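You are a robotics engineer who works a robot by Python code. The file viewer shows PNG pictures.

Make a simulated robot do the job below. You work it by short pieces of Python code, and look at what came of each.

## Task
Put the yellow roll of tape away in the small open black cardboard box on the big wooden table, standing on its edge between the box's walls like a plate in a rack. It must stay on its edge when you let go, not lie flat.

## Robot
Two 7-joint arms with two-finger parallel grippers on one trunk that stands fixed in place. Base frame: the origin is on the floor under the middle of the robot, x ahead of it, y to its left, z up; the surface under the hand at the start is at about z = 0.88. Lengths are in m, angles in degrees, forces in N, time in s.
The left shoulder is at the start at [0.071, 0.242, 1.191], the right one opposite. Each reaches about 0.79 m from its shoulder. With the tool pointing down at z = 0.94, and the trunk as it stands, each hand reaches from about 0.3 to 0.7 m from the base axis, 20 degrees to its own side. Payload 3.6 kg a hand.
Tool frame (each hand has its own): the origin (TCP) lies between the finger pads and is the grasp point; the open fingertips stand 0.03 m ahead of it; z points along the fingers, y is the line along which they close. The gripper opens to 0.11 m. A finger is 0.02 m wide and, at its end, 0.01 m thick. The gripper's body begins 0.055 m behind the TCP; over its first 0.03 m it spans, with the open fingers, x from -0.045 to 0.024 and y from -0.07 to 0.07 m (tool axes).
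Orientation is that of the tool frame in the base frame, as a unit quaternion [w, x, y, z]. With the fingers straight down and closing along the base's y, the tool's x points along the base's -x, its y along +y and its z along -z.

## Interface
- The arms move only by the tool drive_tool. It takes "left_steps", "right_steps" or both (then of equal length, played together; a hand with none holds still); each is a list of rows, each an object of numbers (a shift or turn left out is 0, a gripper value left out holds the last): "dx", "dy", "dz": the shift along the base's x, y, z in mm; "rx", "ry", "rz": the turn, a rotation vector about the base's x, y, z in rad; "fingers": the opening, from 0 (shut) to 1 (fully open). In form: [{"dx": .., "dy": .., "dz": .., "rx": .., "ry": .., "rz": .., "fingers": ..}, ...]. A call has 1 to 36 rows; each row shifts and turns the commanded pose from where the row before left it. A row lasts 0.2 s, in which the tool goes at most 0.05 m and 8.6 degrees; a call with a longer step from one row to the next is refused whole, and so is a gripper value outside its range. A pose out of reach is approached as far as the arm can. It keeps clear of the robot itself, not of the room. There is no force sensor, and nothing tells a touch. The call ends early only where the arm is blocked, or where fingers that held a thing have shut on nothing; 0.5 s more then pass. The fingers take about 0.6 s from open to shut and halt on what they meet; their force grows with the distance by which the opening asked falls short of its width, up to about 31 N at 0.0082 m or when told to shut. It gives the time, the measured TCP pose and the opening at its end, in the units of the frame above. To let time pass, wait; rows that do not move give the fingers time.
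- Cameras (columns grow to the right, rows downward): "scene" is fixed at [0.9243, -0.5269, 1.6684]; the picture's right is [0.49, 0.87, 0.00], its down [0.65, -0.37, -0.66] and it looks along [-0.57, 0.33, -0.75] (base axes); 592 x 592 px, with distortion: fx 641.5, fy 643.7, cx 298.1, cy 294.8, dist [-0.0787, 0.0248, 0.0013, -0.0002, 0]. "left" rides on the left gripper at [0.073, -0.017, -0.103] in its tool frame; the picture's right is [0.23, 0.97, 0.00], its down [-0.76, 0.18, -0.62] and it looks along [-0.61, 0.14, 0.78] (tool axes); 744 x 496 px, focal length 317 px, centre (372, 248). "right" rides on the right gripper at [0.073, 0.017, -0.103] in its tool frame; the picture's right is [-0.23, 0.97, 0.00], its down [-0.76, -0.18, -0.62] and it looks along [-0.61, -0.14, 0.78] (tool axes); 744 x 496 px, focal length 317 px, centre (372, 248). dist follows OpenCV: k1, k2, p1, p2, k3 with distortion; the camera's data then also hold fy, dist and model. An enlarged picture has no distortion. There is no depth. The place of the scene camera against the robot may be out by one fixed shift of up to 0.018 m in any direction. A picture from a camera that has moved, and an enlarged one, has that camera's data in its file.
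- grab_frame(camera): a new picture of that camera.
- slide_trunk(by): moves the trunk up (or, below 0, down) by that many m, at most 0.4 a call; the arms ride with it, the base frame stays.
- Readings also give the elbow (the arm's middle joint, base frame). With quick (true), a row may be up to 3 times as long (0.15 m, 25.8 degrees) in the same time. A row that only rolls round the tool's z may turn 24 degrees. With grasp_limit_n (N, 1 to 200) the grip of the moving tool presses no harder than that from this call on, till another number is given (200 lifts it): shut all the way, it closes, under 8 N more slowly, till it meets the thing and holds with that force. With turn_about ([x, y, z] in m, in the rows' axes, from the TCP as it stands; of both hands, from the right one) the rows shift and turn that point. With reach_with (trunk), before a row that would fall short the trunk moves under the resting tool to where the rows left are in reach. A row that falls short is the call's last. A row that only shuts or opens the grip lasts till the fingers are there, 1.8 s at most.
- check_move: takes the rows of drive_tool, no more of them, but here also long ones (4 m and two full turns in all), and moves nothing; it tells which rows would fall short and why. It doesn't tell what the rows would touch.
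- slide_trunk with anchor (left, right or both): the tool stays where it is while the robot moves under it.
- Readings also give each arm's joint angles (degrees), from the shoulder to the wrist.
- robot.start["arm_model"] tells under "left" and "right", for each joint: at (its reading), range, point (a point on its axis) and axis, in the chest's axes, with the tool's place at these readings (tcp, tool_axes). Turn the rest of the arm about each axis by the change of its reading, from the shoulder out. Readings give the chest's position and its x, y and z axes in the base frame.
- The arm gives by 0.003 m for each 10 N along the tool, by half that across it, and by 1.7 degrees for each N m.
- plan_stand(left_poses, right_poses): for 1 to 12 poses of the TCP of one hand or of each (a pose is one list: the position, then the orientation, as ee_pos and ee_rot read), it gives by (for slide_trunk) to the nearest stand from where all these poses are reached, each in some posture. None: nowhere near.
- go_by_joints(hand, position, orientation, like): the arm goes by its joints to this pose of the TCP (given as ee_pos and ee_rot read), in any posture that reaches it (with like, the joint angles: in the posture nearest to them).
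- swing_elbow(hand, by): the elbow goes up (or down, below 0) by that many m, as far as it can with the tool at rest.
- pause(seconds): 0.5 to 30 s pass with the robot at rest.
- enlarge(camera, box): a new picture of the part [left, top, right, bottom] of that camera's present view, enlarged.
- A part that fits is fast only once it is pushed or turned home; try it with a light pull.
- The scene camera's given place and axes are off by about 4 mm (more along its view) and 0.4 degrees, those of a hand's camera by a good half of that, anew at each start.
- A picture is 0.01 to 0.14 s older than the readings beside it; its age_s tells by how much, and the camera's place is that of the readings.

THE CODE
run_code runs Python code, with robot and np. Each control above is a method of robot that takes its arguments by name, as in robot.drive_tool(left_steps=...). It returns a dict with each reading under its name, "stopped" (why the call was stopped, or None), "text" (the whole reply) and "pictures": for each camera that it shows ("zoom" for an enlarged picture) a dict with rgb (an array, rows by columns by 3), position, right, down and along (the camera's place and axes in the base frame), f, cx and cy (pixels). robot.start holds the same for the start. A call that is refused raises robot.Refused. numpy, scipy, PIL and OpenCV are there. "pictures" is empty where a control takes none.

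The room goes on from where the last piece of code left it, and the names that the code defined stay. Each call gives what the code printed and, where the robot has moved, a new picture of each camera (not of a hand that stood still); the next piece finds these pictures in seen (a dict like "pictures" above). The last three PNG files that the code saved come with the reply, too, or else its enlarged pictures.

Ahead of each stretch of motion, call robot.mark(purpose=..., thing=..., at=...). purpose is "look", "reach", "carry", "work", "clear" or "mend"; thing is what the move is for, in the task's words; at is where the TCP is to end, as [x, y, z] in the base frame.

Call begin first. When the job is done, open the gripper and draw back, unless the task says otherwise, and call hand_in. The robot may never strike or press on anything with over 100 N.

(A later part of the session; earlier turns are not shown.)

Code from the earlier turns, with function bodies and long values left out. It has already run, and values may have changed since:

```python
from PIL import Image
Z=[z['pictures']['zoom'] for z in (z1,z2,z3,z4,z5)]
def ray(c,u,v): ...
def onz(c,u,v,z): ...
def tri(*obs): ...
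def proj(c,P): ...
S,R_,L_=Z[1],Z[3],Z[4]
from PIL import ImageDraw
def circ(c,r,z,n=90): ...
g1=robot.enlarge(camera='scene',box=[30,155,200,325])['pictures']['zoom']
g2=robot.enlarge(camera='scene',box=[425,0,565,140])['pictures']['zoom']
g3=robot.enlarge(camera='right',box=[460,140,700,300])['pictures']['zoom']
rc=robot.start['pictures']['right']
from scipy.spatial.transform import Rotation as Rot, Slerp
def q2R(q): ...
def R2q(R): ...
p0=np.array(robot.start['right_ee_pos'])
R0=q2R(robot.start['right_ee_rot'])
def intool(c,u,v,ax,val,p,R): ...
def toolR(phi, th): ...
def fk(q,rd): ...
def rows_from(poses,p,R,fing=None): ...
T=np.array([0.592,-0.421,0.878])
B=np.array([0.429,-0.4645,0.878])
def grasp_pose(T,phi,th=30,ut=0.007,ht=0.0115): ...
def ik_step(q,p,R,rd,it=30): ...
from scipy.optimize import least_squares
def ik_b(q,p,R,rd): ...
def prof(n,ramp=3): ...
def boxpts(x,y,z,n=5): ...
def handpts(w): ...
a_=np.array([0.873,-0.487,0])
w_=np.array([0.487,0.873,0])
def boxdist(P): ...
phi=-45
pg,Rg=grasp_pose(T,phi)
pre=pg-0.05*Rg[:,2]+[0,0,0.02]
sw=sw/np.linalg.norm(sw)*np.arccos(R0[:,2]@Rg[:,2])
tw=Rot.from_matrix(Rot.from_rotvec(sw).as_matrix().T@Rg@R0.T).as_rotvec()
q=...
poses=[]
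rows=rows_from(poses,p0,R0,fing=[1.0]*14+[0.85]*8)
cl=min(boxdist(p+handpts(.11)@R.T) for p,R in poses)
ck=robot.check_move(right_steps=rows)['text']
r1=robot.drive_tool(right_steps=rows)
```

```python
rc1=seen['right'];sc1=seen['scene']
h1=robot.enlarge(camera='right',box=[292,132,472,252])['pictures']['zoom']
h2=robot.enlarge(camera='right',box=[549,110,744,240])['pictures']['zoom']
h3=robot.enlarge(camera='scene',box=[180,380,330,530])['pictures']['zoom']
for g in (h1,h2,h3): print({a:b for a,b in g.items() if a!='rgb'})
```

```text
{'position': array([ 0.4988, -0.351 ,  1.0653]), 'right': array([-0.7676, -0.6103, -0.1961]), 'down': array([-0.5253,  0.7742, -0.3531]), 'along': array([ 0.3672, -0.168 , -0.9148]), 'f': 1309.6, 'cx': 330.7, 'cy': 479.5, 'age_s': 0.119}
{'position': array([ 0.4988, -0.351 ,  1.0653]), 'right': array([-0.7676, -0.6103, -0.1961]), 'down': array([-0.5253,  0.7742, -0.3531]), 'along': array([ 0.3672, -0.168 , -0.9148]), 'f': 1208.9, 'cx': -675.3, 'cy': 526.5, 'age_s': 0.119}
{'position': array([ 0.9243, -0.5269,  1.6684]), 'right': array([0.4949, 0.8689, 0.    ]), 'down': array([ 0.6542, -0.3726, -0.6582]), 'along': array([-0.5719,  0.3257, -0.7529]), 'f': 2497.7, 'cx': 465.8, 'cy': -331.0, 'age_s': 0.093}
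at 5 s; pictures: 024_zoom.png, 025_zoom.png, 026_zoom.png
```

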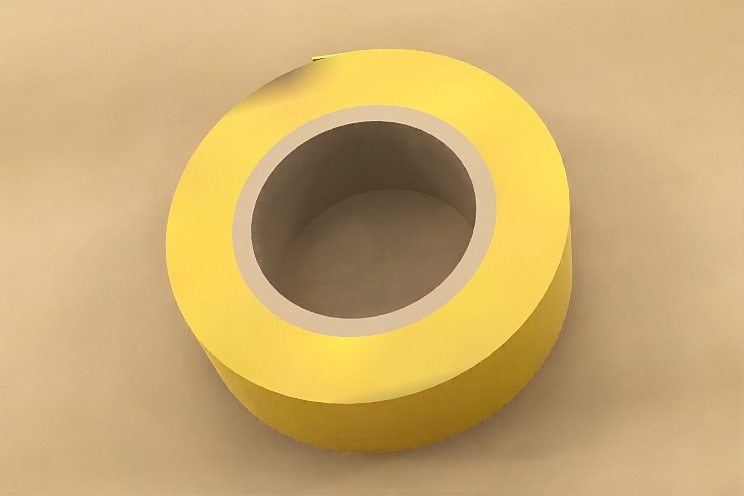

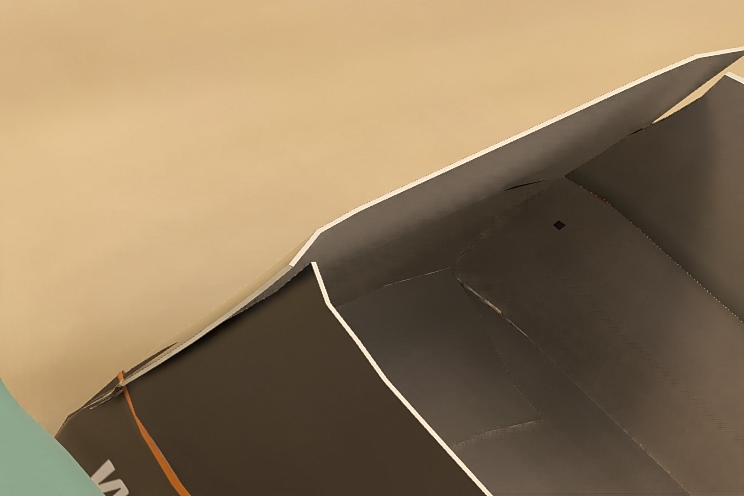

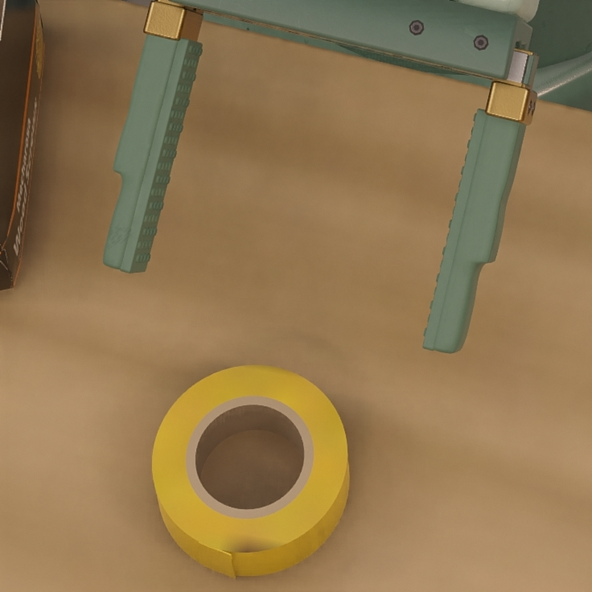

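```python
import cv2
from scipy.ndimage import map_coordinates, gaussian_filter
def core_edge(cam,cen):
    im=cam['rgb'].astype(float);s=(im[...,0]-im[...,2])/(im[...,0]+im[...,2]+1);s=gaussian_filter(s,1)
    out=[]
    for t in np.linspace(0,2*np.pi,24,endpoint=False):
        rr=np.arange(60,170,.25);u=cen[0]+rr*np.cos(t);v=cen[1]+rr*np.sin(t)
        g=np.gradient(map_coordinates(s,[v,u],order=1));g=gaussian_filter(g,3);k=g.argmax();out.append((u[k],v[k]))
    return np.array(out)
p1=np.array(r1['right_ee_pos']);R1=q2R(r1['right_ee_rot'])
pl=np.array(robot.start['left_ee_pos']);Rl=q2R(robot.start['left_ee_rot'])
def adj(c,d):
    M=np.stack([c['right'],c['down'],c['along']],1);M2=M@Rot.from_rotvec(np.radians(d[3:])).as_matrix()
    o={k:v for k,v in c.items()};o.update(position=c['position']+M@d[:3]/1000,right=M2[:,0],down=M2[:,1],along=M2[:,2]);return o
cores=[('s',S,core_edge(S,(286,273))),('r',R_,core_edge(R_,(377,290))),('l',L_,core_edge(L_,(341,262))),('r',h1,core_edge(h1,(364,220)))]
outer=[('s',S,[(141,285),(432,268),(290,136),(285,415)]),('r',R_,[(190,305),(565,268),(400,146),(355,427)]),('l',L_,[(154,175),(523,350),(238,86),(432,430)]),('r',h1,[(166,248),(570,203),(393,49),(343,403)])]
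bott=[('s',S,[(290,451)]),('r',R_,[(378,76)]),('l',L_,[(585,310)]),('r',h1,[(372,453)])]
PTS={'nf-':[('s',Z[0],158,103),('r',Z[2],293,111)],'nf+':[('s',Z[0],353,101),('r',Z[2],486,168)],'ff-':[('s',Z[0],101,424),('r',Z[2],214,424)],
'ff+':[('s',Z[0],312,417),('r',Z[2],376,460),('r',h2,291,266)],'s-n':[('s',Z[0],165,120),('r',Z[2],300,130)],'s-f':[('s',Z[0],114,421),('r',Z[2],224,419),('r',h2,725,74)],
's+n':[('s',Z[0],350,116),('r',Z[2],478,184)],'s+f':[('s',Z[0],304,415),('r',Z[2],371,456),('r',h2,314,263)],
'tab':[('s',S,259,417),('r',R_,279,417),('l',L_,281,375),('r',h1,313,58)]}
names=list(PTS)
X0=np.array([tri(*[o[1:] for o in PTS[n]])[0] for n in names])
# finger pad corners (sx, sy, width, pose)
FO=[('r',g3,98,59,1,1,.1103,p0,R0),('r',g3,97,178,-1,1,.1103,p0,R0),('r',rc,255,208,1,-1,.1103,p0,R0),('r',rc,271,239,-1,-1,.1103,p0,R0),
('s',h3,131,272,1,1,.094,p1,R1),('s',h3,146,270,-1,1,.094,p1,R1),('s',h3,424,349,1,-1,.094,p1,R1),
('s',g1,184,528,-1,-1,.1103,p0,R0),('s',g1,491,408,-1,1,.1103,p0,R0),('s',g1,468,374,1,1,.1103,p0,R0),
('s',g2,419,400,-1,1,.1102,pl,Rl),('s',g2,374,371,1,1,.1102,pl,Rl),('s',g2,117,510,-1,-1,.1102,pl,Rl)]
def res(x):
    D={'s':x[0:6],'r':x[6:12],'l':x[12:18]};c=x[18:21];rcore,rout,thk=x[21:24];fx,fz=x[24:26];X=x[26:].reshape(-1,3)
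    r=[D['s']/[8,8,8,.4,.4,.4],D['r']/[2,2,2.5,.23,.23,.23],D['l']/[2,2,2.5,.23,.23,.23],[(fx-.01)/.0005,(fz-.03)/.001]]
    for L,rad,z,sg in((cores,rcore,c[2],.001),(outer,rout,c[2],.0006),(bott,rout,c[2]-thk,.0005)):
        for k,cam,E in L:
            cm=adj(cam,D[k]);r.append([(np.linalg.norm((onz(cm,*e,z)-c)[:2])-rad)/sg for e in E])
    for n,P in zip(names,X):
        for k,cam,u,v in PTS[n]:
            o,d=ray(adj(cam,D[k]),u,v);r.append(np.cross(P-o,d)/.0006)
    for k,cam,u,v,sx,sy,w,p,R in FO:
        o,d=ray(adj(cam,D[k]),u,v);r.append(np.cross(p+R@[sx*fx,sy*w/2,fz]-o,d)/.0007)
    return np.concatenate(r)
x0=np.r_[np.zeros(18),.592,-.421,.897,.02,.031,.019,.01,.03,X0.ravel()]
sol=least_squares(res,x0,loss='soft_l1',x_scale='jac');x=sol.x
sd=np.sqrt(np.diag(np.linalg.inv(sol.jac.T@sol.jac)))
print(x[:18].reshape(3,6),'\n',x[18:26],sd[18:26],np.sqrt(np.mean(sol.fun**2)),np.abs(sol.fun).max())
for n,P in zip(names,x[26:].reshape(-1,3)):print(n,P)
print(sol.fun[-39:].reshape(-1,3))
```

```text
[[-7.4333 -0.7545 10.5336  0.1306  0.2344  0.0036]
 [ 0.026  -1.9049 -0.602   0.0723  0.2335 -0.1375]
 [-1.4781  0.7222  1.4486 -0.011   0.0617 -0.0239]] 
 [ 0.5893 -0.4201  0.898   0.0207  0.031   0.0182  0.0096  0.0291] [0.0006 0.0005 0.0008 0.0001 0.0002 0.0006 0.0003 0.0008] 2.3622397986169448 9.95636848424461
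nf- [ 0.3673 -0.463   0.9348]
nf+ [ 0.3937 -0.4149  0.9345]
ff- [ 0.4559 -0.512   0.934 ]
ff+ [ 0.4813 -0.4633  0.9338]
s-n [ 0.3728 -0.4629  0.9334]
s-f [ 0.4558 -0.5087  0.9323]
s+n [ 0.3978 -0.4176  0.9341]
s+f [ 0.4796 -0.4648  0.9336]
tab [ 0.6148 -0.4393  0.8981]
[[ 1.4122 -0.641   0.5144]
 [ 1.2369 -0.793   0.5651]
 [-0.3077 -0.1738 -0.0563]
 [-0.5641 -0.035  -0.342 ]
 [-0.3368 -0.4543  0.1157]
 [-0.3109 -0.0942  0.1498]
 [ 1.0474 -2.9005 -1.1198]
 [-0.8571 -0.1999  0.8079]
 [ 1.0043  0.4742 -0.8454]
 [ 0.2785  1.1311 -0.0121]
 [ 0.1932  0.22    0.0961]
 [-0.1499 -0.4256 -0.4264]
 [-1.4356 -0.3788  1.1564]]
at 5 s; pictures: none, as the robot has not moved
```

```python
D={'s':x[0:6],'r':x[6:12],'l':x[12:18]};c=x[18:21]
nc=[]
for k,cam,E in cores:
    rr=np.array([np.linalg.norm((onz(adj(cam,D[k]),*e,c[2])-c)[:2]) for e in E]);print(k,np.round(rr*1000,1))
    nc.append((k,cam,E[np.abs(rr-x[21])<.0012]))
cores=nc
sol=least_squares(res,x,loss='soft_l1',x_scale='jac');x=sol.x
sd=np.sqrt(np.diag(np.linalg.inv(sol.jac.T@sol.jac)))
print(x[:18].reshape(3,6),'\n',x[18:26],sd[18:26],np.sqrt(np.mean(sol.fun**2)),np.abs(sol.fun).max())
for n,P in zip(names,x[26:].reshape(-1,3)):print(n,P)
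D={'s':x[0:6],'r':x[6:12],'l':x[12:18]};c=x[18:21]
def overlay(cam,polys,fn):
    im=Image.fromarray(cam['rgb']);d=ImageDraw.Draw(im)
    for P,col in polys: d.line([tuple(q) for q in proj(cam,P)],fill=col,width=1)
    im.save(fn)
overlay(adj(h1,D['r']),[(circ(c,x[22],c[2]),'blue'),(circ(c,x[22],c[2]-x[23]),'red'),(circ(c,.0174,c[2]-x[23]),'red'),(circ(c,.0174,c[2]),'blue')],'ov.png')
```

```text
s [20.4 20.4 20.4 20.3 20.4 20.4 20.4 20.4 20.4 20.4 20.4 20.5 20.5 20.5
 20.6 20.5 20.6 20.6 20.6 20.6 20.6 20.5 20.5 20.4]
r [20.6 20.7 20.8 21.  21.  21.  20.9 20.9 20.8 20.7 20.6 20.4 20.2 20.
 30.6 30.6 30.5 30.5 30.5 30.5 30.6 20.  20.1 20.3]
l [30.1 19.6 19.9 20.3 20.6 20.8 21.  21.  21.1 21.1 21.  21.  21.  20.8
 20.6 20.3 20.  19.8 30.3 30.2 30.1 30.1 30.1 30.1]
r [20.2 20.2 20.2 20.1 20.2 20.2 20.2 20.2 20.2 20.3 20.4 20.5 20.5 20.6
 20.6 20.6 20.5 20.5 20.5 20.5 20.4 20.4 20.3 20.3]
[[-7.7536 -0.9104 10.676   0.0976  0.2555  0.0032]
 [-0.0971 -2.222  -0.3373  0.0533  0.2292 -0.0825]
 [ 0.0918  0.5253  0.4709 -0.0684  0.026  -0.0376]] 
 [ 0.5896 -0.4202  0.8981  0.0204  0.031   0.0189  0.0096  0.0295] [0.0005 0.0004 0.0008 0.0001 0.0002 0.0006 0.0003 0.0007] 0.3901651766381813 2.8616346525391276
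nf- [ 0.3673 -0.4631  0.9343]
nf+ [ 0.3938 -0.4149  0.934 ]
ff- [ 0.4559 -0.5121  0.9336]
ff+ [ 0.4815 -0.4634  0.9334]
s-n [ 0.3728 -0.4629  0.9329]
s-f [ 0.4559 -0.5088  0.932 ]
s+n [ 0.3979 -0.4176  0.9336]
s+f [ 0.4797 -0.4649  0.9333]
tab [ 0.6149 -0.4395  0.8978]
at 5 s; pictures: ov.png
```

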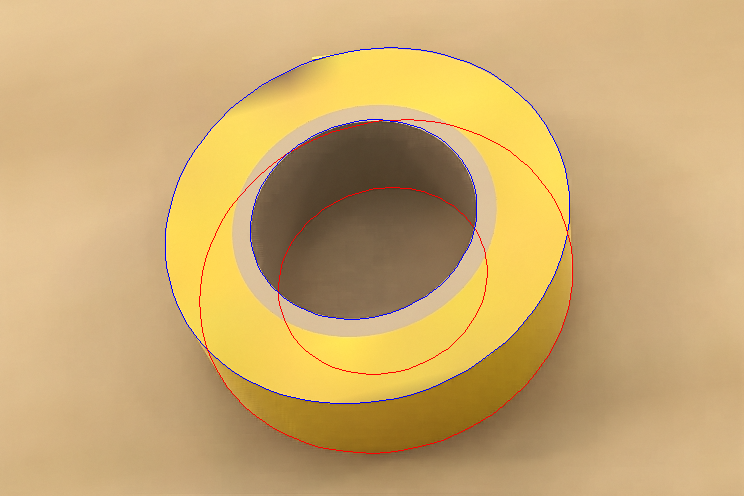

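```python
T=np.array([c[0],c[1],c[2]-x[23]]);ZT=T[2]
pg,Rg=grasp_pose(T,phi,ut=0.007,ht=0.0118)
poses=[(pre+(pg-pre)*s,Rg) for s in prof(7,2.5)]
rows=rows_from(poses,pre,Rg,fing=[0.85]*3+[0.75]*4)+[dict(fingers=0.0)]
robot.mark(purpose='reach',thing='yellow roll of tape',at=[float(v) for v in pg])
r2=robot.drive_tool(right_steps=rows,grasp_limit_n=22);print(r2['text']);print(pg,R2q(Rg))
```

```text
time: 8.2
left_ee_pos: [0.4562, -0.0134, 1.2843]
left_ee_rot: [-0.001, 0.0, 1.0, 0.0]
left_width: 0.1102
left_joint angles: [141.9, 1.3, -102.8, 63.3, -90.0, 125.2, -162.8]
left_elbow: [0.2986, 0.2171, 1.4055]
right_ee_pos: [0.5757, -0.4066, 0.9075]
right_ee_rot: [0.19, 0.799, -0.333, 0.463]
right_width: 0.0607
right_joint angles: [54.9, 51.3, -65.8, 99.1, 34.7, -103.3, -52.1]
right_elbow: [0.2379, -0.4676, 1.0494]
right joints allow a turn about the tool's z of: [310.0, -140.0]
trunk travel left (down, up): [-0.307, 0.456]
chest position: [0.0514, 0.0005, 1.192]
chest axes: [[0.9898, 0.0, -0.1424], [0.0, 1.0, 0.0001], [0.1424, -0.0001, 0.9898]]
[ 0.5761 -0.4068  0.906 ] [0.1913417161825449, 0.8001031451912655, -0.3314135740355918, 0.4619397662556434]
at 8 s; pictures: scene, right
```

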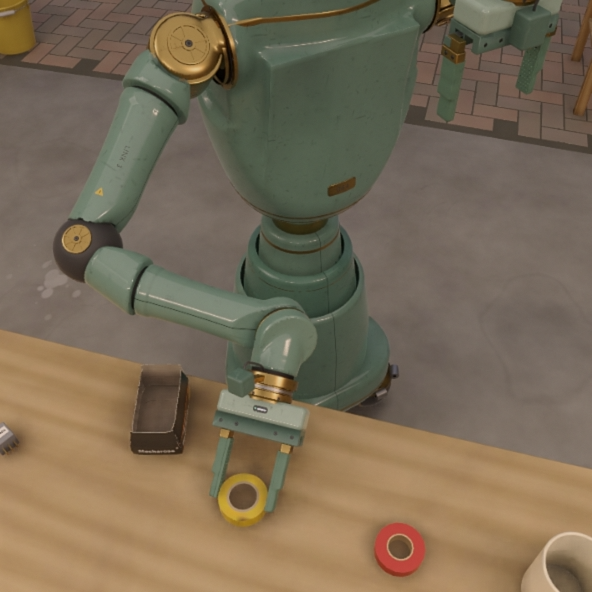

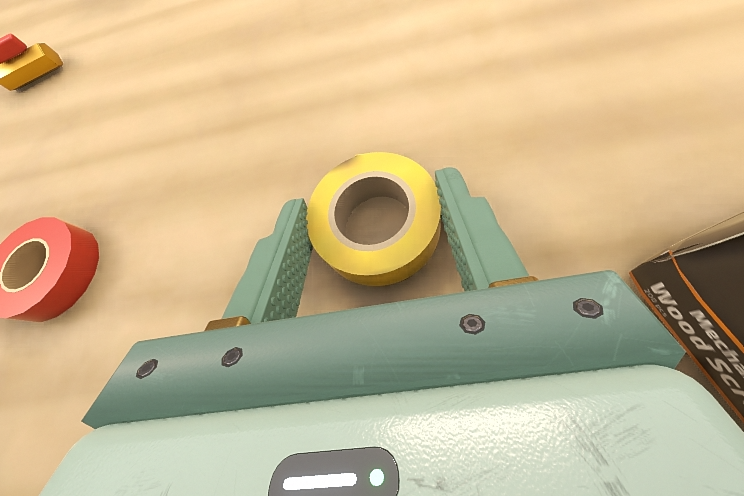

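```python
k1=robot.enlarge(camera='right',box=[255,140,495,300])['pictures']['zoom']
k2=robot.enlarge(camera='scene',box=[195,440,295,540])['pictures']['zoom']
p2=np.array(r2['right_ee_pos']);R2=q2R(r2['right_ee_rot'])
cm=adj(k1,D['r'])
cen=proj(cm,c)[0];E=core_edge(k1,cen)
Pw=np.array([onz(cm,*e,c[2]) for e in E])
s_=least_squares(lambda v:np.linalg.norm(Pw[:,:2]-v[:2],axis=1)-v[2],[c[0],c[1],.02],loss='soft_l1',f_scale=.0003);print(s_.x,np.round(s_.fun*1000,1))
Cw=np.array([s_.x[0],s_.x[1],c[2]-.0095])
Ct=R2.T@(Cw-p2);Nt=R2.T@[0,0,1.];print('centre in tool',Ct,'axis in tool',Nt)
overlay(cm,[(circ(Cw,x[22],c[2]),'blue'),(circ(Cw,x[22],c[2]-x[23]),'red')],'ov.png')
Image.fromarray(k2['rgb']).save('k2.png')
BP=dict(zip(names,x[26:].reshape(-1,3)))
# rim lines in box coordinates
d1=BP['s-f']-BP['s-n'];d2=BP['s+f']-BP['s+n'];print(np.degrees(np.arctan2(d1[1],d1[0])),np.degrees(np.arctan2(d2[1],d2[0])))
ang=np.arctan2((d1+d2)[1],(d1+d2)[0]);a_=np.array([np.cos(ang),np.sin(ang),0]);w_=np.array([-np.sin(ang),np.cos(ang),0])
B=np.mean([BP[n] for n in('nf-','nf+','ff-','ff+')],0);B[2]=ZT;print(B,np.degrees(ang))
def bc(P): d=np.atleast_2d(P)-B;return np.stack([d@a_,d@w_,d[:,2]],1)*1000
for n in names[:-1]:print(n,bc(BP[n]).round(1))
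cz=adj(Z[2],D['r']);cs=adj(Z[0],D['s'])
for n,pp in [('near',[(315,110),(390,132),(472,157)]),('far',[(228,431),(295,447),(362,461)]),('-side',[(290,147),(257,275),(225,400)]),('+side',[(476,205),(432,322),(380,444)])]:
    print(n,bc([onz(cz,*q,.9355) for q in pp]).round(1).tolist())
for n,pp in [('near',[(174,97),(335,96)]),('far',[(118,428),(292,426)]),('-side',[(160,130),(135,265),(111,405)]),('+side',[(352,128),(336,270),(314,400)])]:
    print(n,bc([onz(cs,*q,.9355) for q in pp]).round(1).tolist())
for a,b in [((174,97),(315,110)),((335,96),(472,157)),((118,428),(228,431)),((292,426),(362,461)),((160,130),(290,147)),((314,400),(380,444))]:print(bc(tri((cs,*a),(cz,*b))[0]).round(1))
```

```text
[ 0.5891 -0.4203  0.0204] [-0.  -0.   0.   0.   0.   0.   0.   0.   0.   0.  -0.  -0.  -0.  -0.
 -0.  -0.  -0.  10.5 -0.  -0.1 -0.  -0.  -0.  -0. ]
centre in tool [-0.0068  0.0003  0.026 ] axis in tool [ 0.8666 -0.0047 -0.4989]
-28.9118651656288 -30.0254029596177
[ 0.4246 -0.4634  0.8792] -29.467768966141463
nf- [[-50.  -27.9  55.1]]
nf+ [[-50.7  27.   54.8]]
ff- [[ 51.2 -27.   54.4]]
ff+ [[49.5 27.9 54.2]]
s-n [[-45.3 -25.1  53.7]]
s-f [[ 49.5 -24.2  52.8]]
s+n [[-45.8  26.7  54.4]]
s+f [[48.7 25.8 54.1]]
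near [[-52.2, -22.6, 56.3], [-52.6, -1.7, 56.3], [-52.7, 21.8, 56.3]]
far [[51.3, -22.1, 56.3], [51.0, 0.4, 56.3], [49.9, 23.1, 56.3]]
-side [[-41.1, -26.4, 56.3], [-3.1, -26.1, 56.3], [40.3, -25.6, 56.3]]
+side [[-40.7, 27.7, 56.3], [-3.7, 28.1, 56.3], [41.9, 26.7, 56.3]]
near [[-51.3, -23.3, 56.3], [-51.4, 22.2, 56.3]]
far [[53.5, -21.9, 56.3], [53.1, 23.3, 56.3]]
-side [[-40.1, -25.5, 56.3], [4.0, -25.4, 56.3], [46.7, -24.9, 56.3]]
+side [[-40.5, 28.2, 56.3], [5.8, 29.2, 56.3], [45.5, 28.1, 56.3]]
[[-51.9 -23.   55.7]]
[[-52.3  22.   55.1]]
[[ 52.5 -22.2  54.5]]
[[51.6 23.2 53.9]]
[[-40.8 -26.1  55.1]]
[[43.7 27.4 53.2]]
at 8 s; pictures: ov.png, k2.png
```

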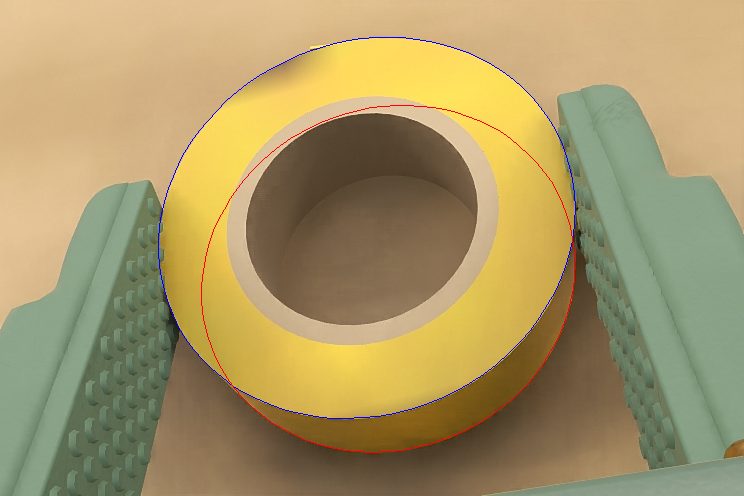

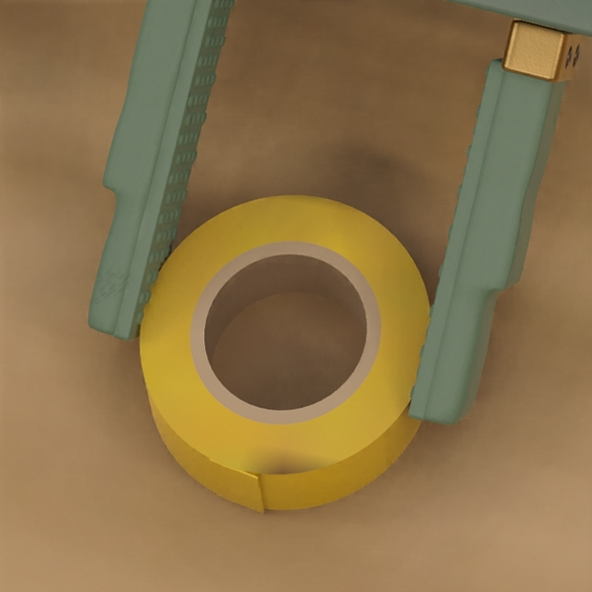

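```python
Rp=toolR(np.degrees(ang)-90,120);print('axis placed',Rp@Nt,w_)
Cplace=B+w_*0.0125+[0,0,0.032]
Chov=Cplace+[0,0,0.068]
def tapepts():
    e1=np.cross(Nt,[0,1,0]);e1/=np.linalg.norm(e1);e2=np.cross(Nt,e1);t=np.linspace(0,2*np.pi,48)
    return np.vstack([Ct+.031*(np.outer(np.cos(t),e1)+np.outer(np.sin(t),e2))+s*.0095*Nt for s in(1,-1)])
C0=pg+Rg@Ct
ctrl=np.array([C0,C0+[0,0,.11],Chov+[0.01,0,.075],Chov])
sl2=Slerp([0,1],Rot.from_matrix([Rg,Rp]))
n=20;sp=np.minimum(prof(n,3),1);sr=np.r_[0,0,np.minimum(prof(17,3),1),1]
poses=[]
for s,u in zip(sp,sr):
    Cc=np.array([(1-s)**3,3*s*(1-s)**2,3*s*s*(1-s),s**3])@ctrl;R=sl2(u).as_matrix();poses.append((Cc-R@Ct,R))
rows=rows_from(poses,pg,Rg)
print(max(np.degrees(np.linalg.norm([r['rx'],r['ry'],r['rz']])) for r in rows))
q=r2['right_joint angles']
for i,(p,R) in enumerate(poses):
    q,e=ik_b(q,p,R,r2);H=p+np.vstack([handpts(.061),tapepts()])@R.T
    print(i,np.round(q),round(e,1),'box',round(boxdist(H),3),'table',round(H[:,2].min()-ZT,4))
print(robot.check_move(right_steps=rows+[dict(dz=-68)])['text'])
```

```text
axis placed [-0.4878 -0.873  -0.0012] [0.4919 0.8706 0.    ]
7.741381755782401
0 [  55.   51.  -66.   99.   35. -103.  -53.] 0.0 box 0.033 table 0.0026
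1 [  56.   52.  -65.  101.   37. -105.  -53.] 0.0 box 0.034 table 0.0131
2 [  56.   53.  -63.  103.   41. -107.  -53.] 0.0 box 0.036 table 0.0282
3 [  57.   54.  -60.  105.   47. -111.  -51.] 0.0 box 0.044 table 0.0427
4 [  58.   55.  -56.  106.   56. -115.  -47.] 0.1 box 0.048 table 0.0548
5 [  60.   56.  -53.  107.   66. -119.  -43.] 0.1 box 0.043 table 0.0654
6 [  61.   58.  -50.  107.   75. -121.  -38.] 0.1 box 0.04 table 0.0747
7 [  63.   61.  -48.  108.   84. -123.  -34.] 0.0 box 0.042 table 0.0829
8 [  64.   64.  -47.  107.   93. -123.  -30.] 0.0 box 0.045 table 0.0896
9 [  64.   67.  -46.  107.  100. -122.  -27.] 0.0 box 0.046 table 0.095
10 [  64.   70.  -44.  107.  106. -119.  -25.] 0.0 box 0.047 table 0.0989
11 [  63.   73.  -43.  106.  112. -116.  -24.] 0.0 box 0.048 table 0.1013
12 [  62.   77.  -42.  105.  117. -111.  -24.] 0.0 box 0.048 table 0.102
13 [  60.   81.  -41.  104.  121. -106.  -25.] 0.0 box 0.047 table 0.1011
14 [ 57.  85. -41. 103. 126. -99. -27.] 0.1 box 0.044 table 0.0983
15 [ 55.  88. -43. 101. 131. -92. -30.] 0.1 box 0.04 table 0.0935
16 [ 53.  91. -45. 100. 136. -86. -34.] 0.1 box 0.033 table 0.0867
17 [ 51.  93. -48.  99. 139. -81. -37.] 0.0 box 0.024 table 0.0783
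18 [ 51.  93. -49.  99. 140. -79. -39.] 0.0 box 0.018 table 0.0719
19 [ 50.  93. -49.  99. 140. -79. -39.] 0.0 box 0.015 table 0.069
every row is in reach
at 8 s; pictures: scene
```

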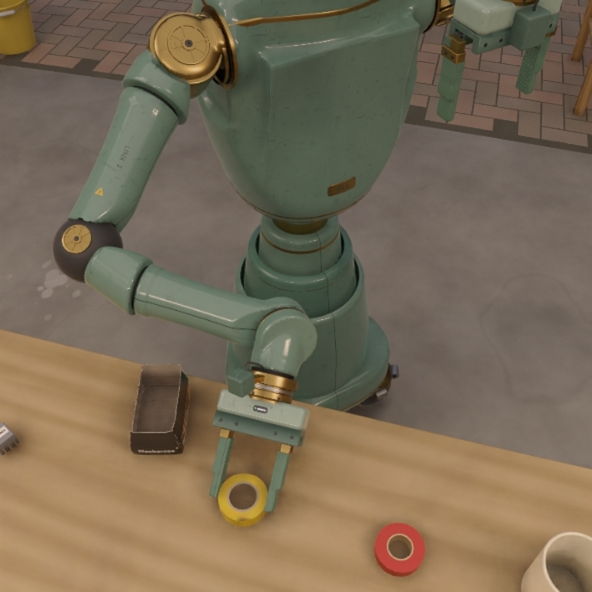

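```python
robot.mark(purpose='carry',thing='yellow roll of tape',at=[float(v) for v in Cplace-Rp@Ct])
r3=robot.drive_tool(right_steps=rows);print(r3['text']);ph=poses[-1][0];print(ph,R2q(Rp))
m0=robot.grab_frame(camera='right')['pictures']['right']
m1=robot.enlarge(camera='right',box=[255,140,495,300])['pictures']['zoom']
m2=robot.enlarge(camera='scene',box=[85,320,235,470])['pictures']['zoom']
```

```text
time: 13.1
left_ee_pos: [0.4563, -0.0136, 1.2843]
left_ee_rot: [-0.001, 0.0, 1.0, 0.0]
left_width: 0.1102
left_joint angles: [141.9, 1.3, -102.8, 63.3, -90.0, 125.2, -162.9]
left_elbow: [0.2986, 0.2171, 1.4055]
right_ee_pos: [0.4219, -0.4691, 0.9996]
right_ee_rot: [0.222, -0.487, 0.834, 0.131]
right_width: 0.0607
right_joint angles: [41.1, 93.8, -40.5, 98.8, 140.3, -78.1, -39.5]
right_elbow: [0.0888, -0.5563, 1.2019]
right joints allow a turn about the tool's z of: [240.0, -130.0]
trunk travel left (down, up): [-0.307, 0.456]
chest position: [0.0515, 0.0003, 1.1919]
chest axes: [[0.9898, 0.0, -0.1425], [0.0, 1.0, 0.0003], [0.1425, -0.0003, 0.9898]]
[ 0.4217 -0.4691  0.9983] [0.22354039813720525, -0.48684296678992983, 0.8342641233922257, 0.13044917979213355]
at 13 s; pictures: scene, right, 035_zoom.png, 036_zoom.png
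```

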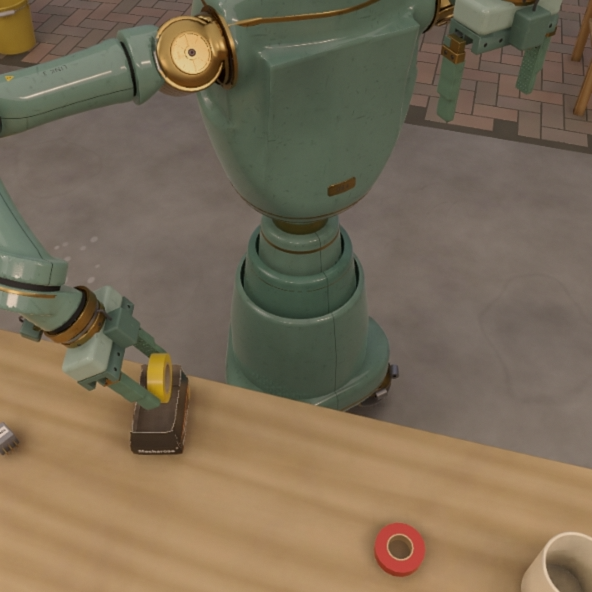

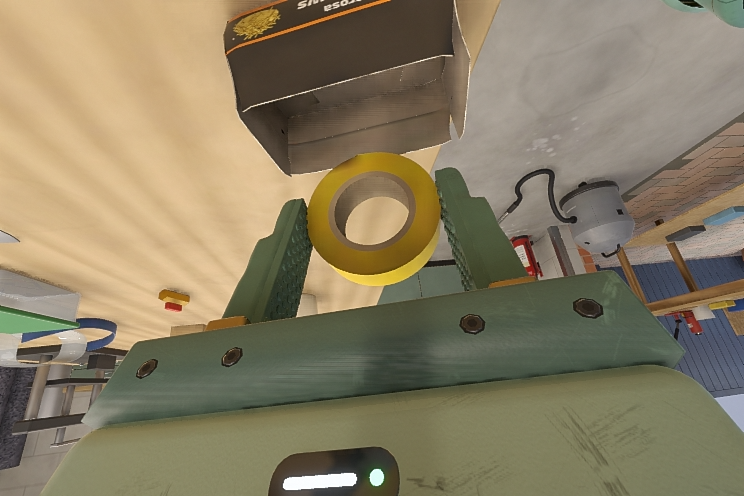

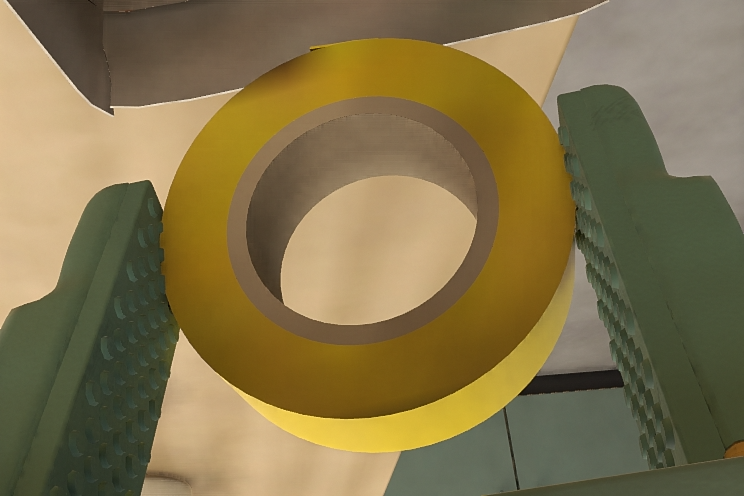

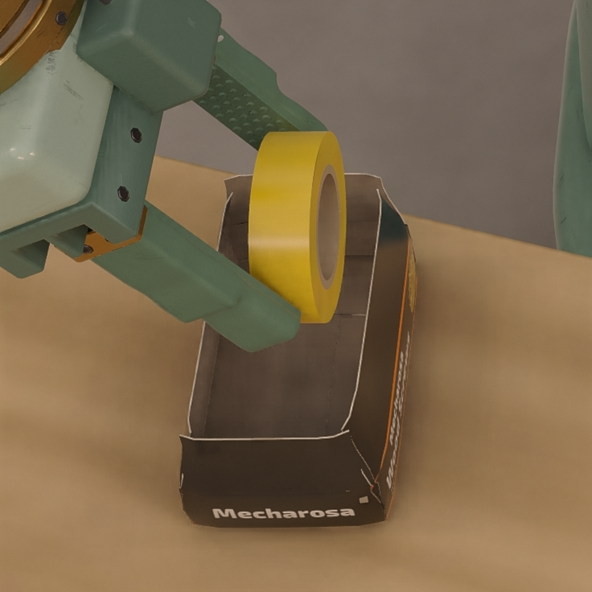

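```python
m3=robot.enlarge(camera='right',box=[200,0,500,200])['pictures']['zoom']
p3=np.array(r3['right_ee_pos']);R3=q2R(r3['right_ee_rot'])
polys=[(np.array([BP[a],BP[b]]),'cyan') for a,b in(('nf-','nf+'),('ff-','ff+'),('s-n','s-f'),('s+n','s+f'))]
TP=p3+tapepts()@R3.T
overlay(adj(m3,D['r']),polys+[(TP[:48],'blue'),(TP[48:],'red')],'ov.png')
overlay(adj(m2,D['s']),polys+[(TP[:48],'blue'),(TP[48:],'red')],'ov2.png')
ch2=adj(h2,D['r'])
P,e=tri((cz,387,335),(ch2,541,421));print('floor flap corner',bc(P),e)
for z in (0,.002,.004,.006):
    print(z,bc([onz(cz,*q,ZT+z) for q in[(256,301),(320,320),(387,335)]]).round(1).tolist(),bc([onz(ch2,*q,ZT+z) for q in[(453,446),(541,421)]]).round(1).tolist())
    print('   ',bc([onz(cs,*q,ZT+z) for q in[(181,281),(208,273),(333,272)]]).round(1).tolist(),bc([onz(cz,*q,ZT+z) for q in[(310,142),(438,188)]]).round(1).tolist())
print('tape centre',bc(p3+R3@Ct),'axis',R3@Nt)
```

```text
floor flap corner [[17.5595 16.8519 45.26  ]] [np.float64(0.007833846571345842), np.float64(0.007833846571345797)]
0 [[31.0, -21.0, -0.0], [31.5, 2.8, 0.0], [30.3, 27.8, 0.0]] [[30.9, -14.5, 0.0], [29.1, -26.6, 0.0]]
    [[-25.8, -27.3, 0.0], [-28.4, -19.9, 0.0], [-28.6, 16.5, 0.0]] [[-27.2, -17.7, 0.0], [-25.1, 27.0, 0.0]]
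0.002 [[30.1, -21.1, 2.0], [30.6, 2.6, 2.0], [29.3, 27.4, 2.0]] [[30.7, -12.9, 2.0], [28.9, -24.9, 2.0]]
    [[-24.5, -26.8, 2.0], [-27.2, -19.4, 2.0], [-27.4, 16.9, 2.0]] [[-27.8, -17.8, 2.0], [-25.7, 26.6, 2.0]]
0.004 [[29.1, -21.2, 4.0], [29.7, 2.3, 4.0], [28.4, 27.0, 4.0]] [[30.5, -11.3, 4.0], [28.7, -23.2, 4.0]]
    [[-23.3, -26.3, 4.0], [-26.0, -18.9, 4.0], [-26.1, 17.3, 4.0]] [[-28.4, -18.0, 4.0], [-26.3, 26.2, 4.0]]
0.006 [[28.2, -21.4, 6.0], [28.7, 2.1, 6.0], [27.5, 26.6, 6.0]] [[30.3, -9.7, 6.0], [28.6, -21.4, 6.0]]
    [[-22.1, -25.7, 6.0], [-24.7, -18.3, 6.0], [-24.9, 17.8, 6.0]] [[-29.0, -18.1, 6.0], [-26.9, 25.8, 6.0]]
tape centre [[  0.0871  12.5529 101.2786]] axis [-0.4868 -0.8735  0.0007]
at 13 s; pictures: ov.png, ov2.png
```

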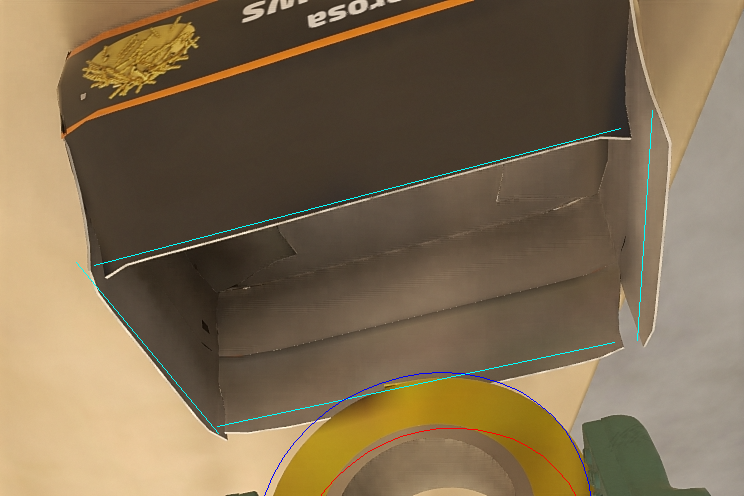

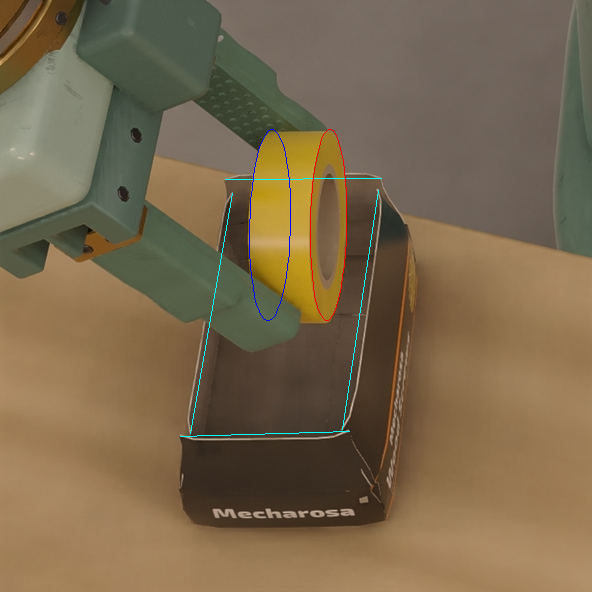

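```python
for n,uv in {'s-n':(630,137),'s-f':(107,278),'s+n':(623,348),'nf+':(640,340),'ff+':(226,438)}.items(): PTS[n].append(('r',m3,*uv))
sol=least_squares(res,x,loss='soft_l1',x_scale='jac');xn=sol.x
print(xn[:18].reshape(3,6),'\n',xn[18:26],np.sqrt(np.mean(sol.fun**2)),np.abs(sol.fun).max())
Dn={'s':xn[0:6],'r':xn[6:12],'l':xn[12:18]}
BPn=dict(zip(names,xn[26:].reshape(-1,3)))
for n in names[:-1]:
    print(n,bc(BPn[n]).round(1),[round(1000*np.linalg.norm(np.cross(BPn[n]-ray(adj(cam,Dn[k]),u,v)[0],ray(adj(cam,Dn[k]),u,v)[1])),1) for k,cam,u,v in PTS[n]])
cm3=adj(m3,Dn['r'])
for n,pp in [('near',[(669,148),(664,240),(654,330)]),('far',[(99,295),(152,362),(208,431)]),('-side',[(127,265),(360,201),(602,138)]),('+side',[(240,432),(328,419),(600,357)])]:
    print(n,bc([onz(cm3,*q,ZT+.0545) for q in pp]).round(1).tolist())
cm1=adj(m1,Dn['r'])
for q in [(559,96),(620,87),(668,176),(711,177),(150,182),(100,188),(55,292),(12,311)]:print(q,(intool(cm1,*q,0,0.009,p3,R3)*1000).round(1))
```

```text
[[-5.7635  2.0204 10.8967  0.3948  0.115  -0.007 ]
 [-0.9151 -1.5701 -1.7164  0.1178  0.4209 -0.0832]
 [ 0.1357  0.5252  0.1989 -0.059   0.0111 -0.0398]] 
 [ 0.5888 -0.4194  0.8995  0.0203  0.031   0.0189  0.0097  0.0283] 0.43556508016483836 2.5101870233970196
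nf- [[-50.8 -28.   56.8]] [np.float64(0.2), np.float64(0.2)]
nf+ [[-51.6  26.9  55.7]] [np.float64(0.5), np.float64(0.3), np.float64(0.5)]
ff- [[ 50.4 -26.8  55.7]] [np.float64(0.0), np.float64(0.0)]
ff+ [[48.6 28.2 55.7]] [np.float64(0.2), np.float64(0.2), np.float64(0.3), np.float64(0.3)]
s-n [[-46.3 -25.1  55.4]] [np.float64(0.3), np.float64(0.2), np.float64(0.3)]
s-f [[ 48.6 -23.7  54.7]] [np.float64(0.4), np.float64(0.4), np.float64(0.1), np.float64(0.7)]
s+n [[-46.9  26.6  56.2]] [np.float64(0.3), np.float64(0.4), np.float64(0.5)]
s+f [[47.9 26.  55.3]] [np.float64(0.2), np.float64(0.1), np.float64(0.2)]
near [[-53.6, -20.3, 54.5], [-54.6, -0.2, 54.5], [-54.6, 25.2, 54.5]]
far [[52.4, -19.5, 54.5], [52.3, 0.1, 54.5], [51.8, 26.0, 54.5]]
-side [[43.9, -24.3, 54.5], [-0.3, -25.2, 54.5], [-42.2, -25.4, 54.5]]
+side [[44.9, 28.9, 54.5], [23.2, 31.3, 54.5], [-42.7, 30.4, 54.5]]
(559, 96) [ 9.  32.2 27.7]
(620, 87) [ 9.  40.6 26.5]
(668, 176) [ 9.  41.   0.9]
(711, 177) [ 9.  45.5 -1.2]
(150, 182) [  9.  -29.7  27.3]
(100, 188) [  9.  -38.1  28.7]
(55, 292) [  9.  -38.5   1.6]
(12, 311) [  9.  -43.8  -1. ]
at 13 s; pictures: none, as the robot has not moved
```

```python
Cplace=B-a_*0.001+w_*0.0132+[0,0,0.0307]
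pp_=Cplace-Rp@Ct
fr=np.cumsum([5,11,14,14,11,7,4,2.3,1]);fr=fr/fr[-1]
poses=[(ph+(pp_-ph)*np.array([min(1,4*s),min(1,4*s),s]),Rp) for s in fr]
robot.mark(purpose='carry',thing='yellow roll of tape',at=[float(v) for v in pp_])
r4=robot.drive_tool(right_steps=rows_from(poses,ph,Rp));print(r4['text']);print(pp_)
p4=np.array(r4['right_ee_pos']);R4=q2R(r4['right_ee_rot']);print('tape centre',bc(p4+R4@Ct),'axis',R4@Nt)
n1=robot.enlarge(camera='right',box=[255,140,495,300])['pictures']['zoom']
n2=robot.enlarge(camera='scene',box=[110,345,230,465])['pictures']['zoom']
```

```text
time: 15.3
left_ee_pos: [0.4562, -0.0136, 1.2843]
left_ee_rot: [-0.001, 0.0, 1.0, 0.0]
left_width: 0.1102
left_joint angles: [141.9, 1.3, -102.8, 63.3, -90.0, 125.2, -162.9]
left_elbow: [0.2986, 0.2171, 1.4055]
right_ee_pos: [0.4213, -0.4676, 0.9299]
right_ee_rot: [0.223, -0.487, 0.834, 0.131]
right_width: 0.0591
right_joint angles: [36.3, 90.2, -45.7, 96.8, 135.0, -67.3, -47.7]
right_elbow: [0.0964, -0.5532, 1.1819]
right joints allow a turn about the tool's z of: [220.0, -120.0]
trunk travel left (down, up): [-0.307, 0.456]
chest position: [0.0515, 0.0003, 1.1919]
chest axes: [[0.9898, 0.0, -0.1424], [0.0, 1.0, 0.0003], [0.1424, -0.0002, 0.9898]]
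[ 0.4212 -0.468   0.929 ]
tape centre [[-1.1496 13.5957 31.6098]] axis [-0.487  -0.8734 -0.0009]
at 15 s; pictures: scene, right, 040_zoom.png, 041_zoom.png
```

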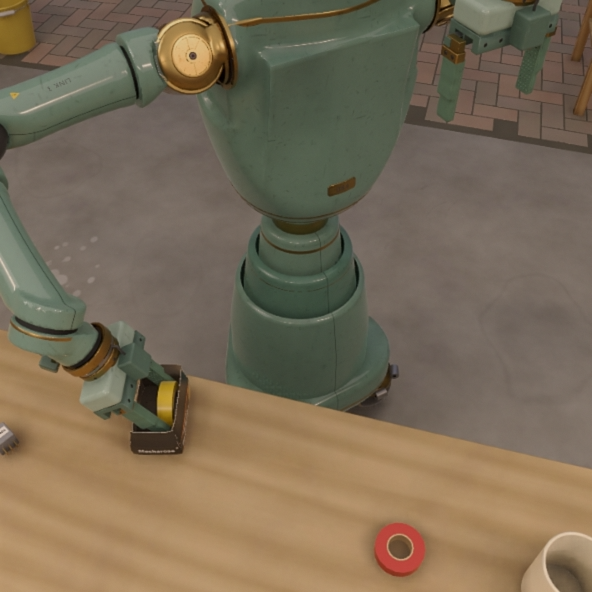

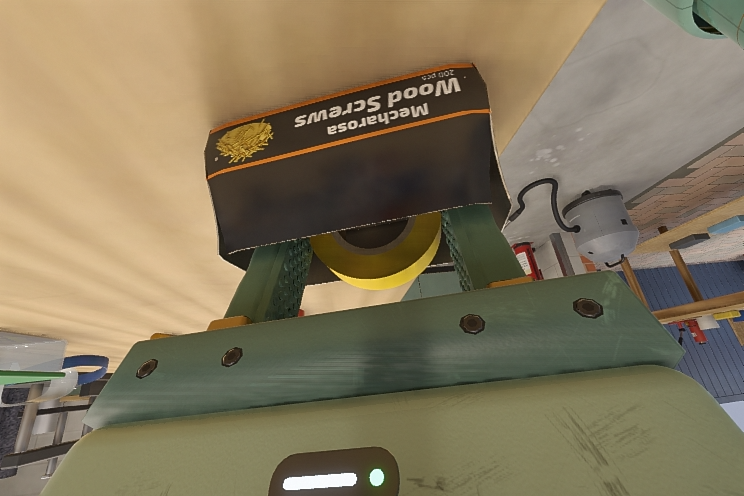

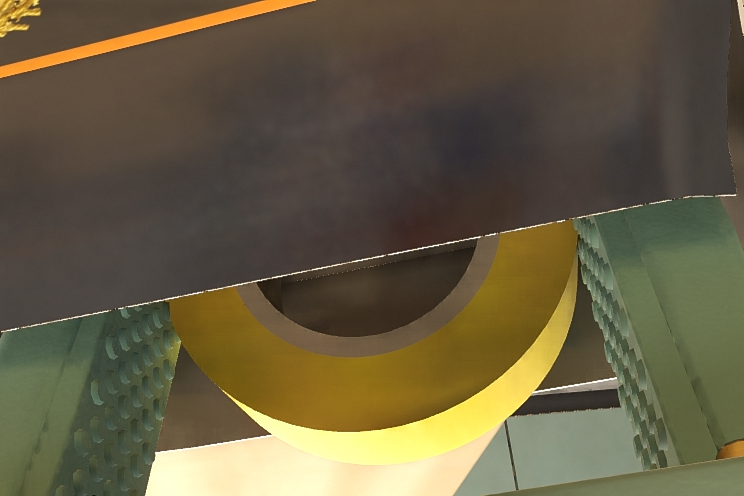

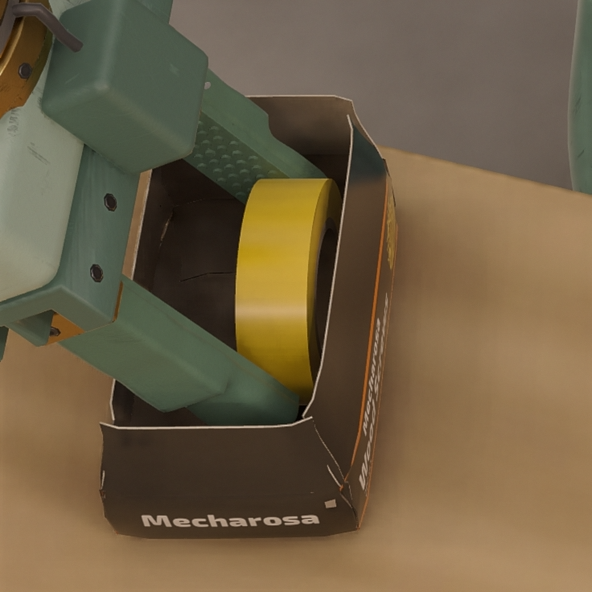

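```python
pend=pp_+[0,0,.13]-w_*0.03
robot.mark(purpose='clear',thing='yellow roll of tape',at=[float(v) for v in pend])
r5=robot.drive_tool(right_steps=[dict(fingers=0.625)]);print(r5['right_ee_pos'],r5['right_width'],r5['stopped'])
n3=robot.enlarge(camera='right',box=[200,120,530,340])['pictures']['zoom']
n4=robot.enlarge(camera='scene',box=[110,345,230,465])['pictures']['zoom']
```

```text
[0.4213, -0.4675, 0.9298] 0.0683 None
at 17 s; pictures: scene, right, 044_zoom.png, 045_zoom.png
```

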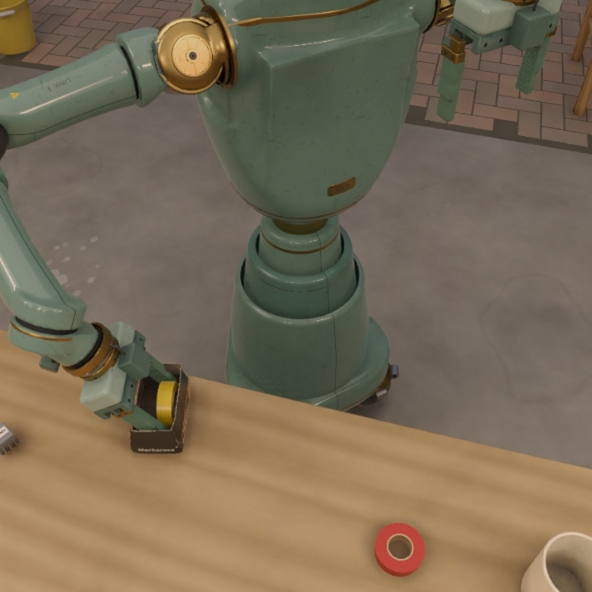

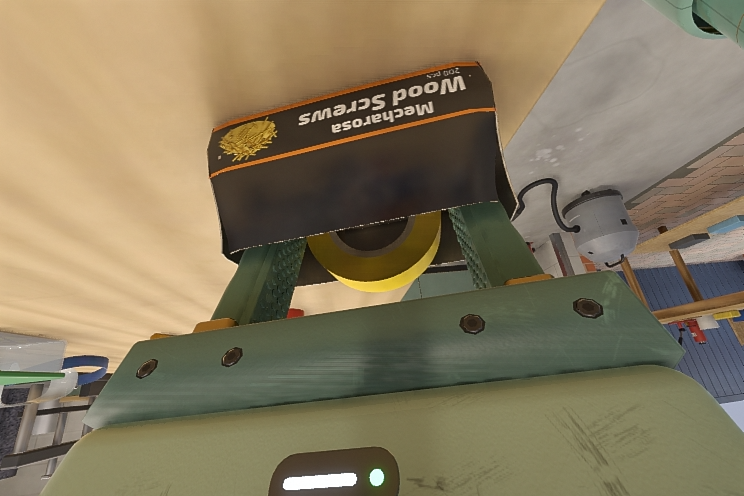

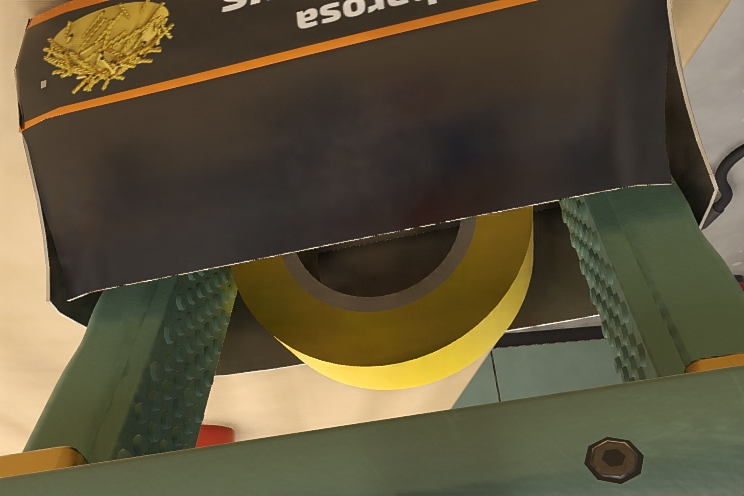

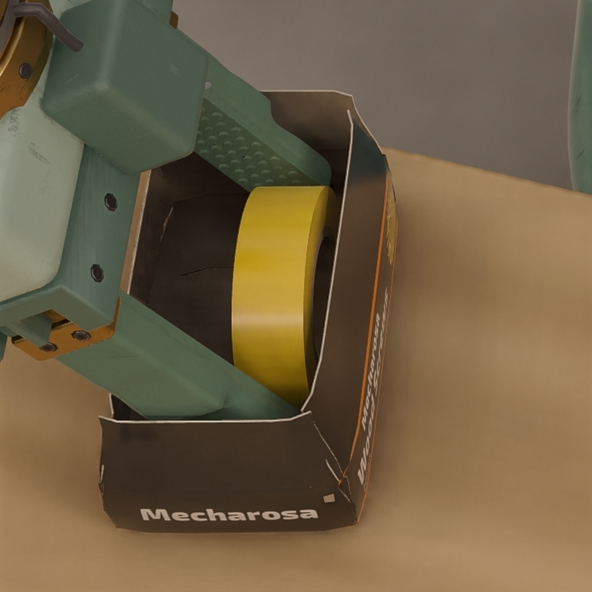

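```python
p5=np.array(r5['right_ee_pos']);R5=q2R(r5['right_ee_rot'])
c3=adj(n3,Dn['r']);c4=adj(n4,Dn['s'])
for n,a,b in [('s-f',(113,415),(68,301)),('ff-',(100,417),(48,298))]:
    P,e=tri((c4,*a),(c3,*b));print(n,bc(P).round(1),np.round(e,4),'was',bc(BPn[n]).round(1))
print('s-n',bc(onz(c3,671,184,BPn['s-n'][2])).round(1),'was',bc(BPn['s-n']).round(1))
print('nf+',bc(onz(c4,352,96,BPn['nf+'][2])).round(1),'was',bc(BPn['nf+']).round(1))
print('ff+',bc(onz(c4,310,412,BPn['ff+'][2])).round(1),'was',bc(BPn['ff+']).round(1))
for sy in(1,-1):
    print(bc([p5+R5@[sx*.01,sy*(.03415+t),z] for sx in(1,-1) for t,z in((.01,.03),(.015,0))]).round(1).tolist())
o1=robot.enlarge(camera='scene',box=[120,395,190,465])
o2=robot.enlarge(camera='right',box=[195,205,345,305])
o3=robot.grab_frame(camera='left')
```

```text
s-f [[ 47.8 -24.6  55. ]] [0.0005 0.0005] was [[ 48.6 -23.7  54.7]]
ff- [[ 48.8 -27.8  55.5]] [0.0007 0.0007] was [[ 50.4 -26.8  55.7]]
s-n [[-46.5 -26.1  55.4]] was [[-46.3 -25.1  55.4]]
nf+ [[-53.9  26.5  55.7]] was [[-51.6  26.9  55.7]]
ff+ [[47.1 27.3 55.7]] was [[48.6 28.2 55.7]]
[[-45.2, 0.9, 19.8], [-50.0, -14.1, 45.8], [-45.2, 18.3, 29.7], [-50.0, 3.3, 55.8]]
[[43.1, 1.2, 19.5], [48.3, -13.7, 45.4], [43.1, 18.5, 29.4], [48.3, 3.6, 55.4]]
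at 17 s; pictures: 047_zoom.png, 048_zoom.png
```

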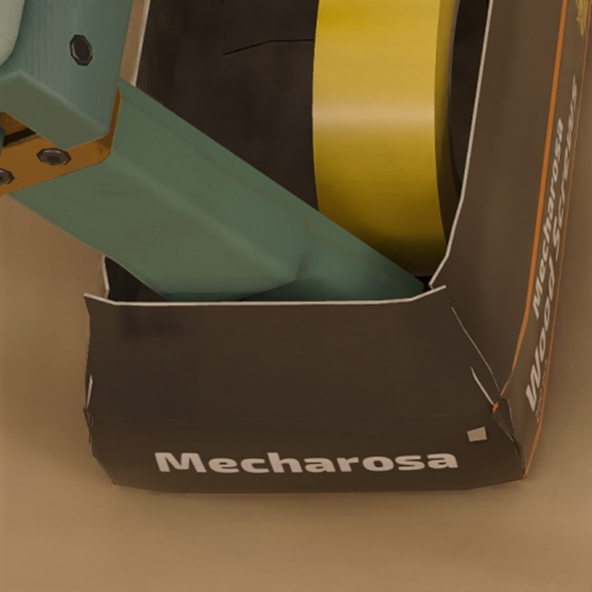

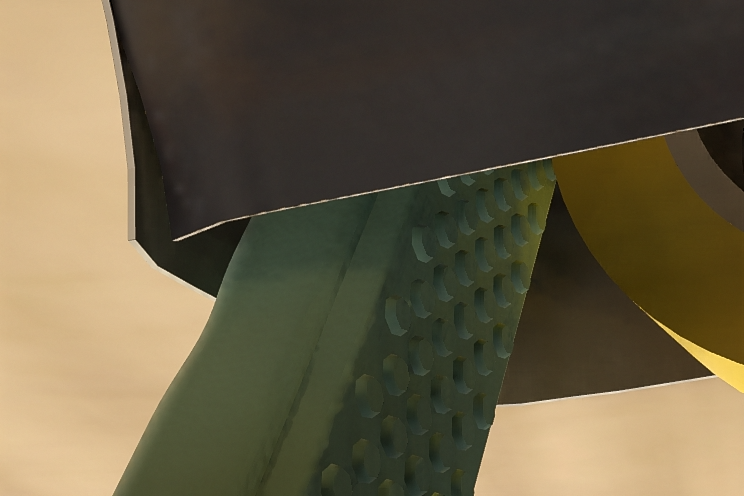

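```python
dz=np.cumsum([2,4,7,11,16,22,26,22,14,6])/1000
poses=[(pp_+[0,0,z]-w_*0.03*max(0,(z-.04)/.09),Rp) for z in dz]
rows=[dict(fingers=0.593)]+rows_from(poses,pp_,Rp,fing=[0.593]*7+[1.0]*3)
robot.mark(purpose='clear',thing='yellow roll of tape',at=[float(v) for v in pend])
r6=robot.drive_tool(right_steps=rows);print(r6['right_ee_pos'],r6['right_width'],r6['stopped'])
n5=robot.enlarge(camera='scene',box=[110,345,230,465])['pictures']['zoom']
```

```text
[0.4069, -0.4947, 1.0615] 0.1095 None
at 20 s; pictures: scene, right, 051_zoom.png
```

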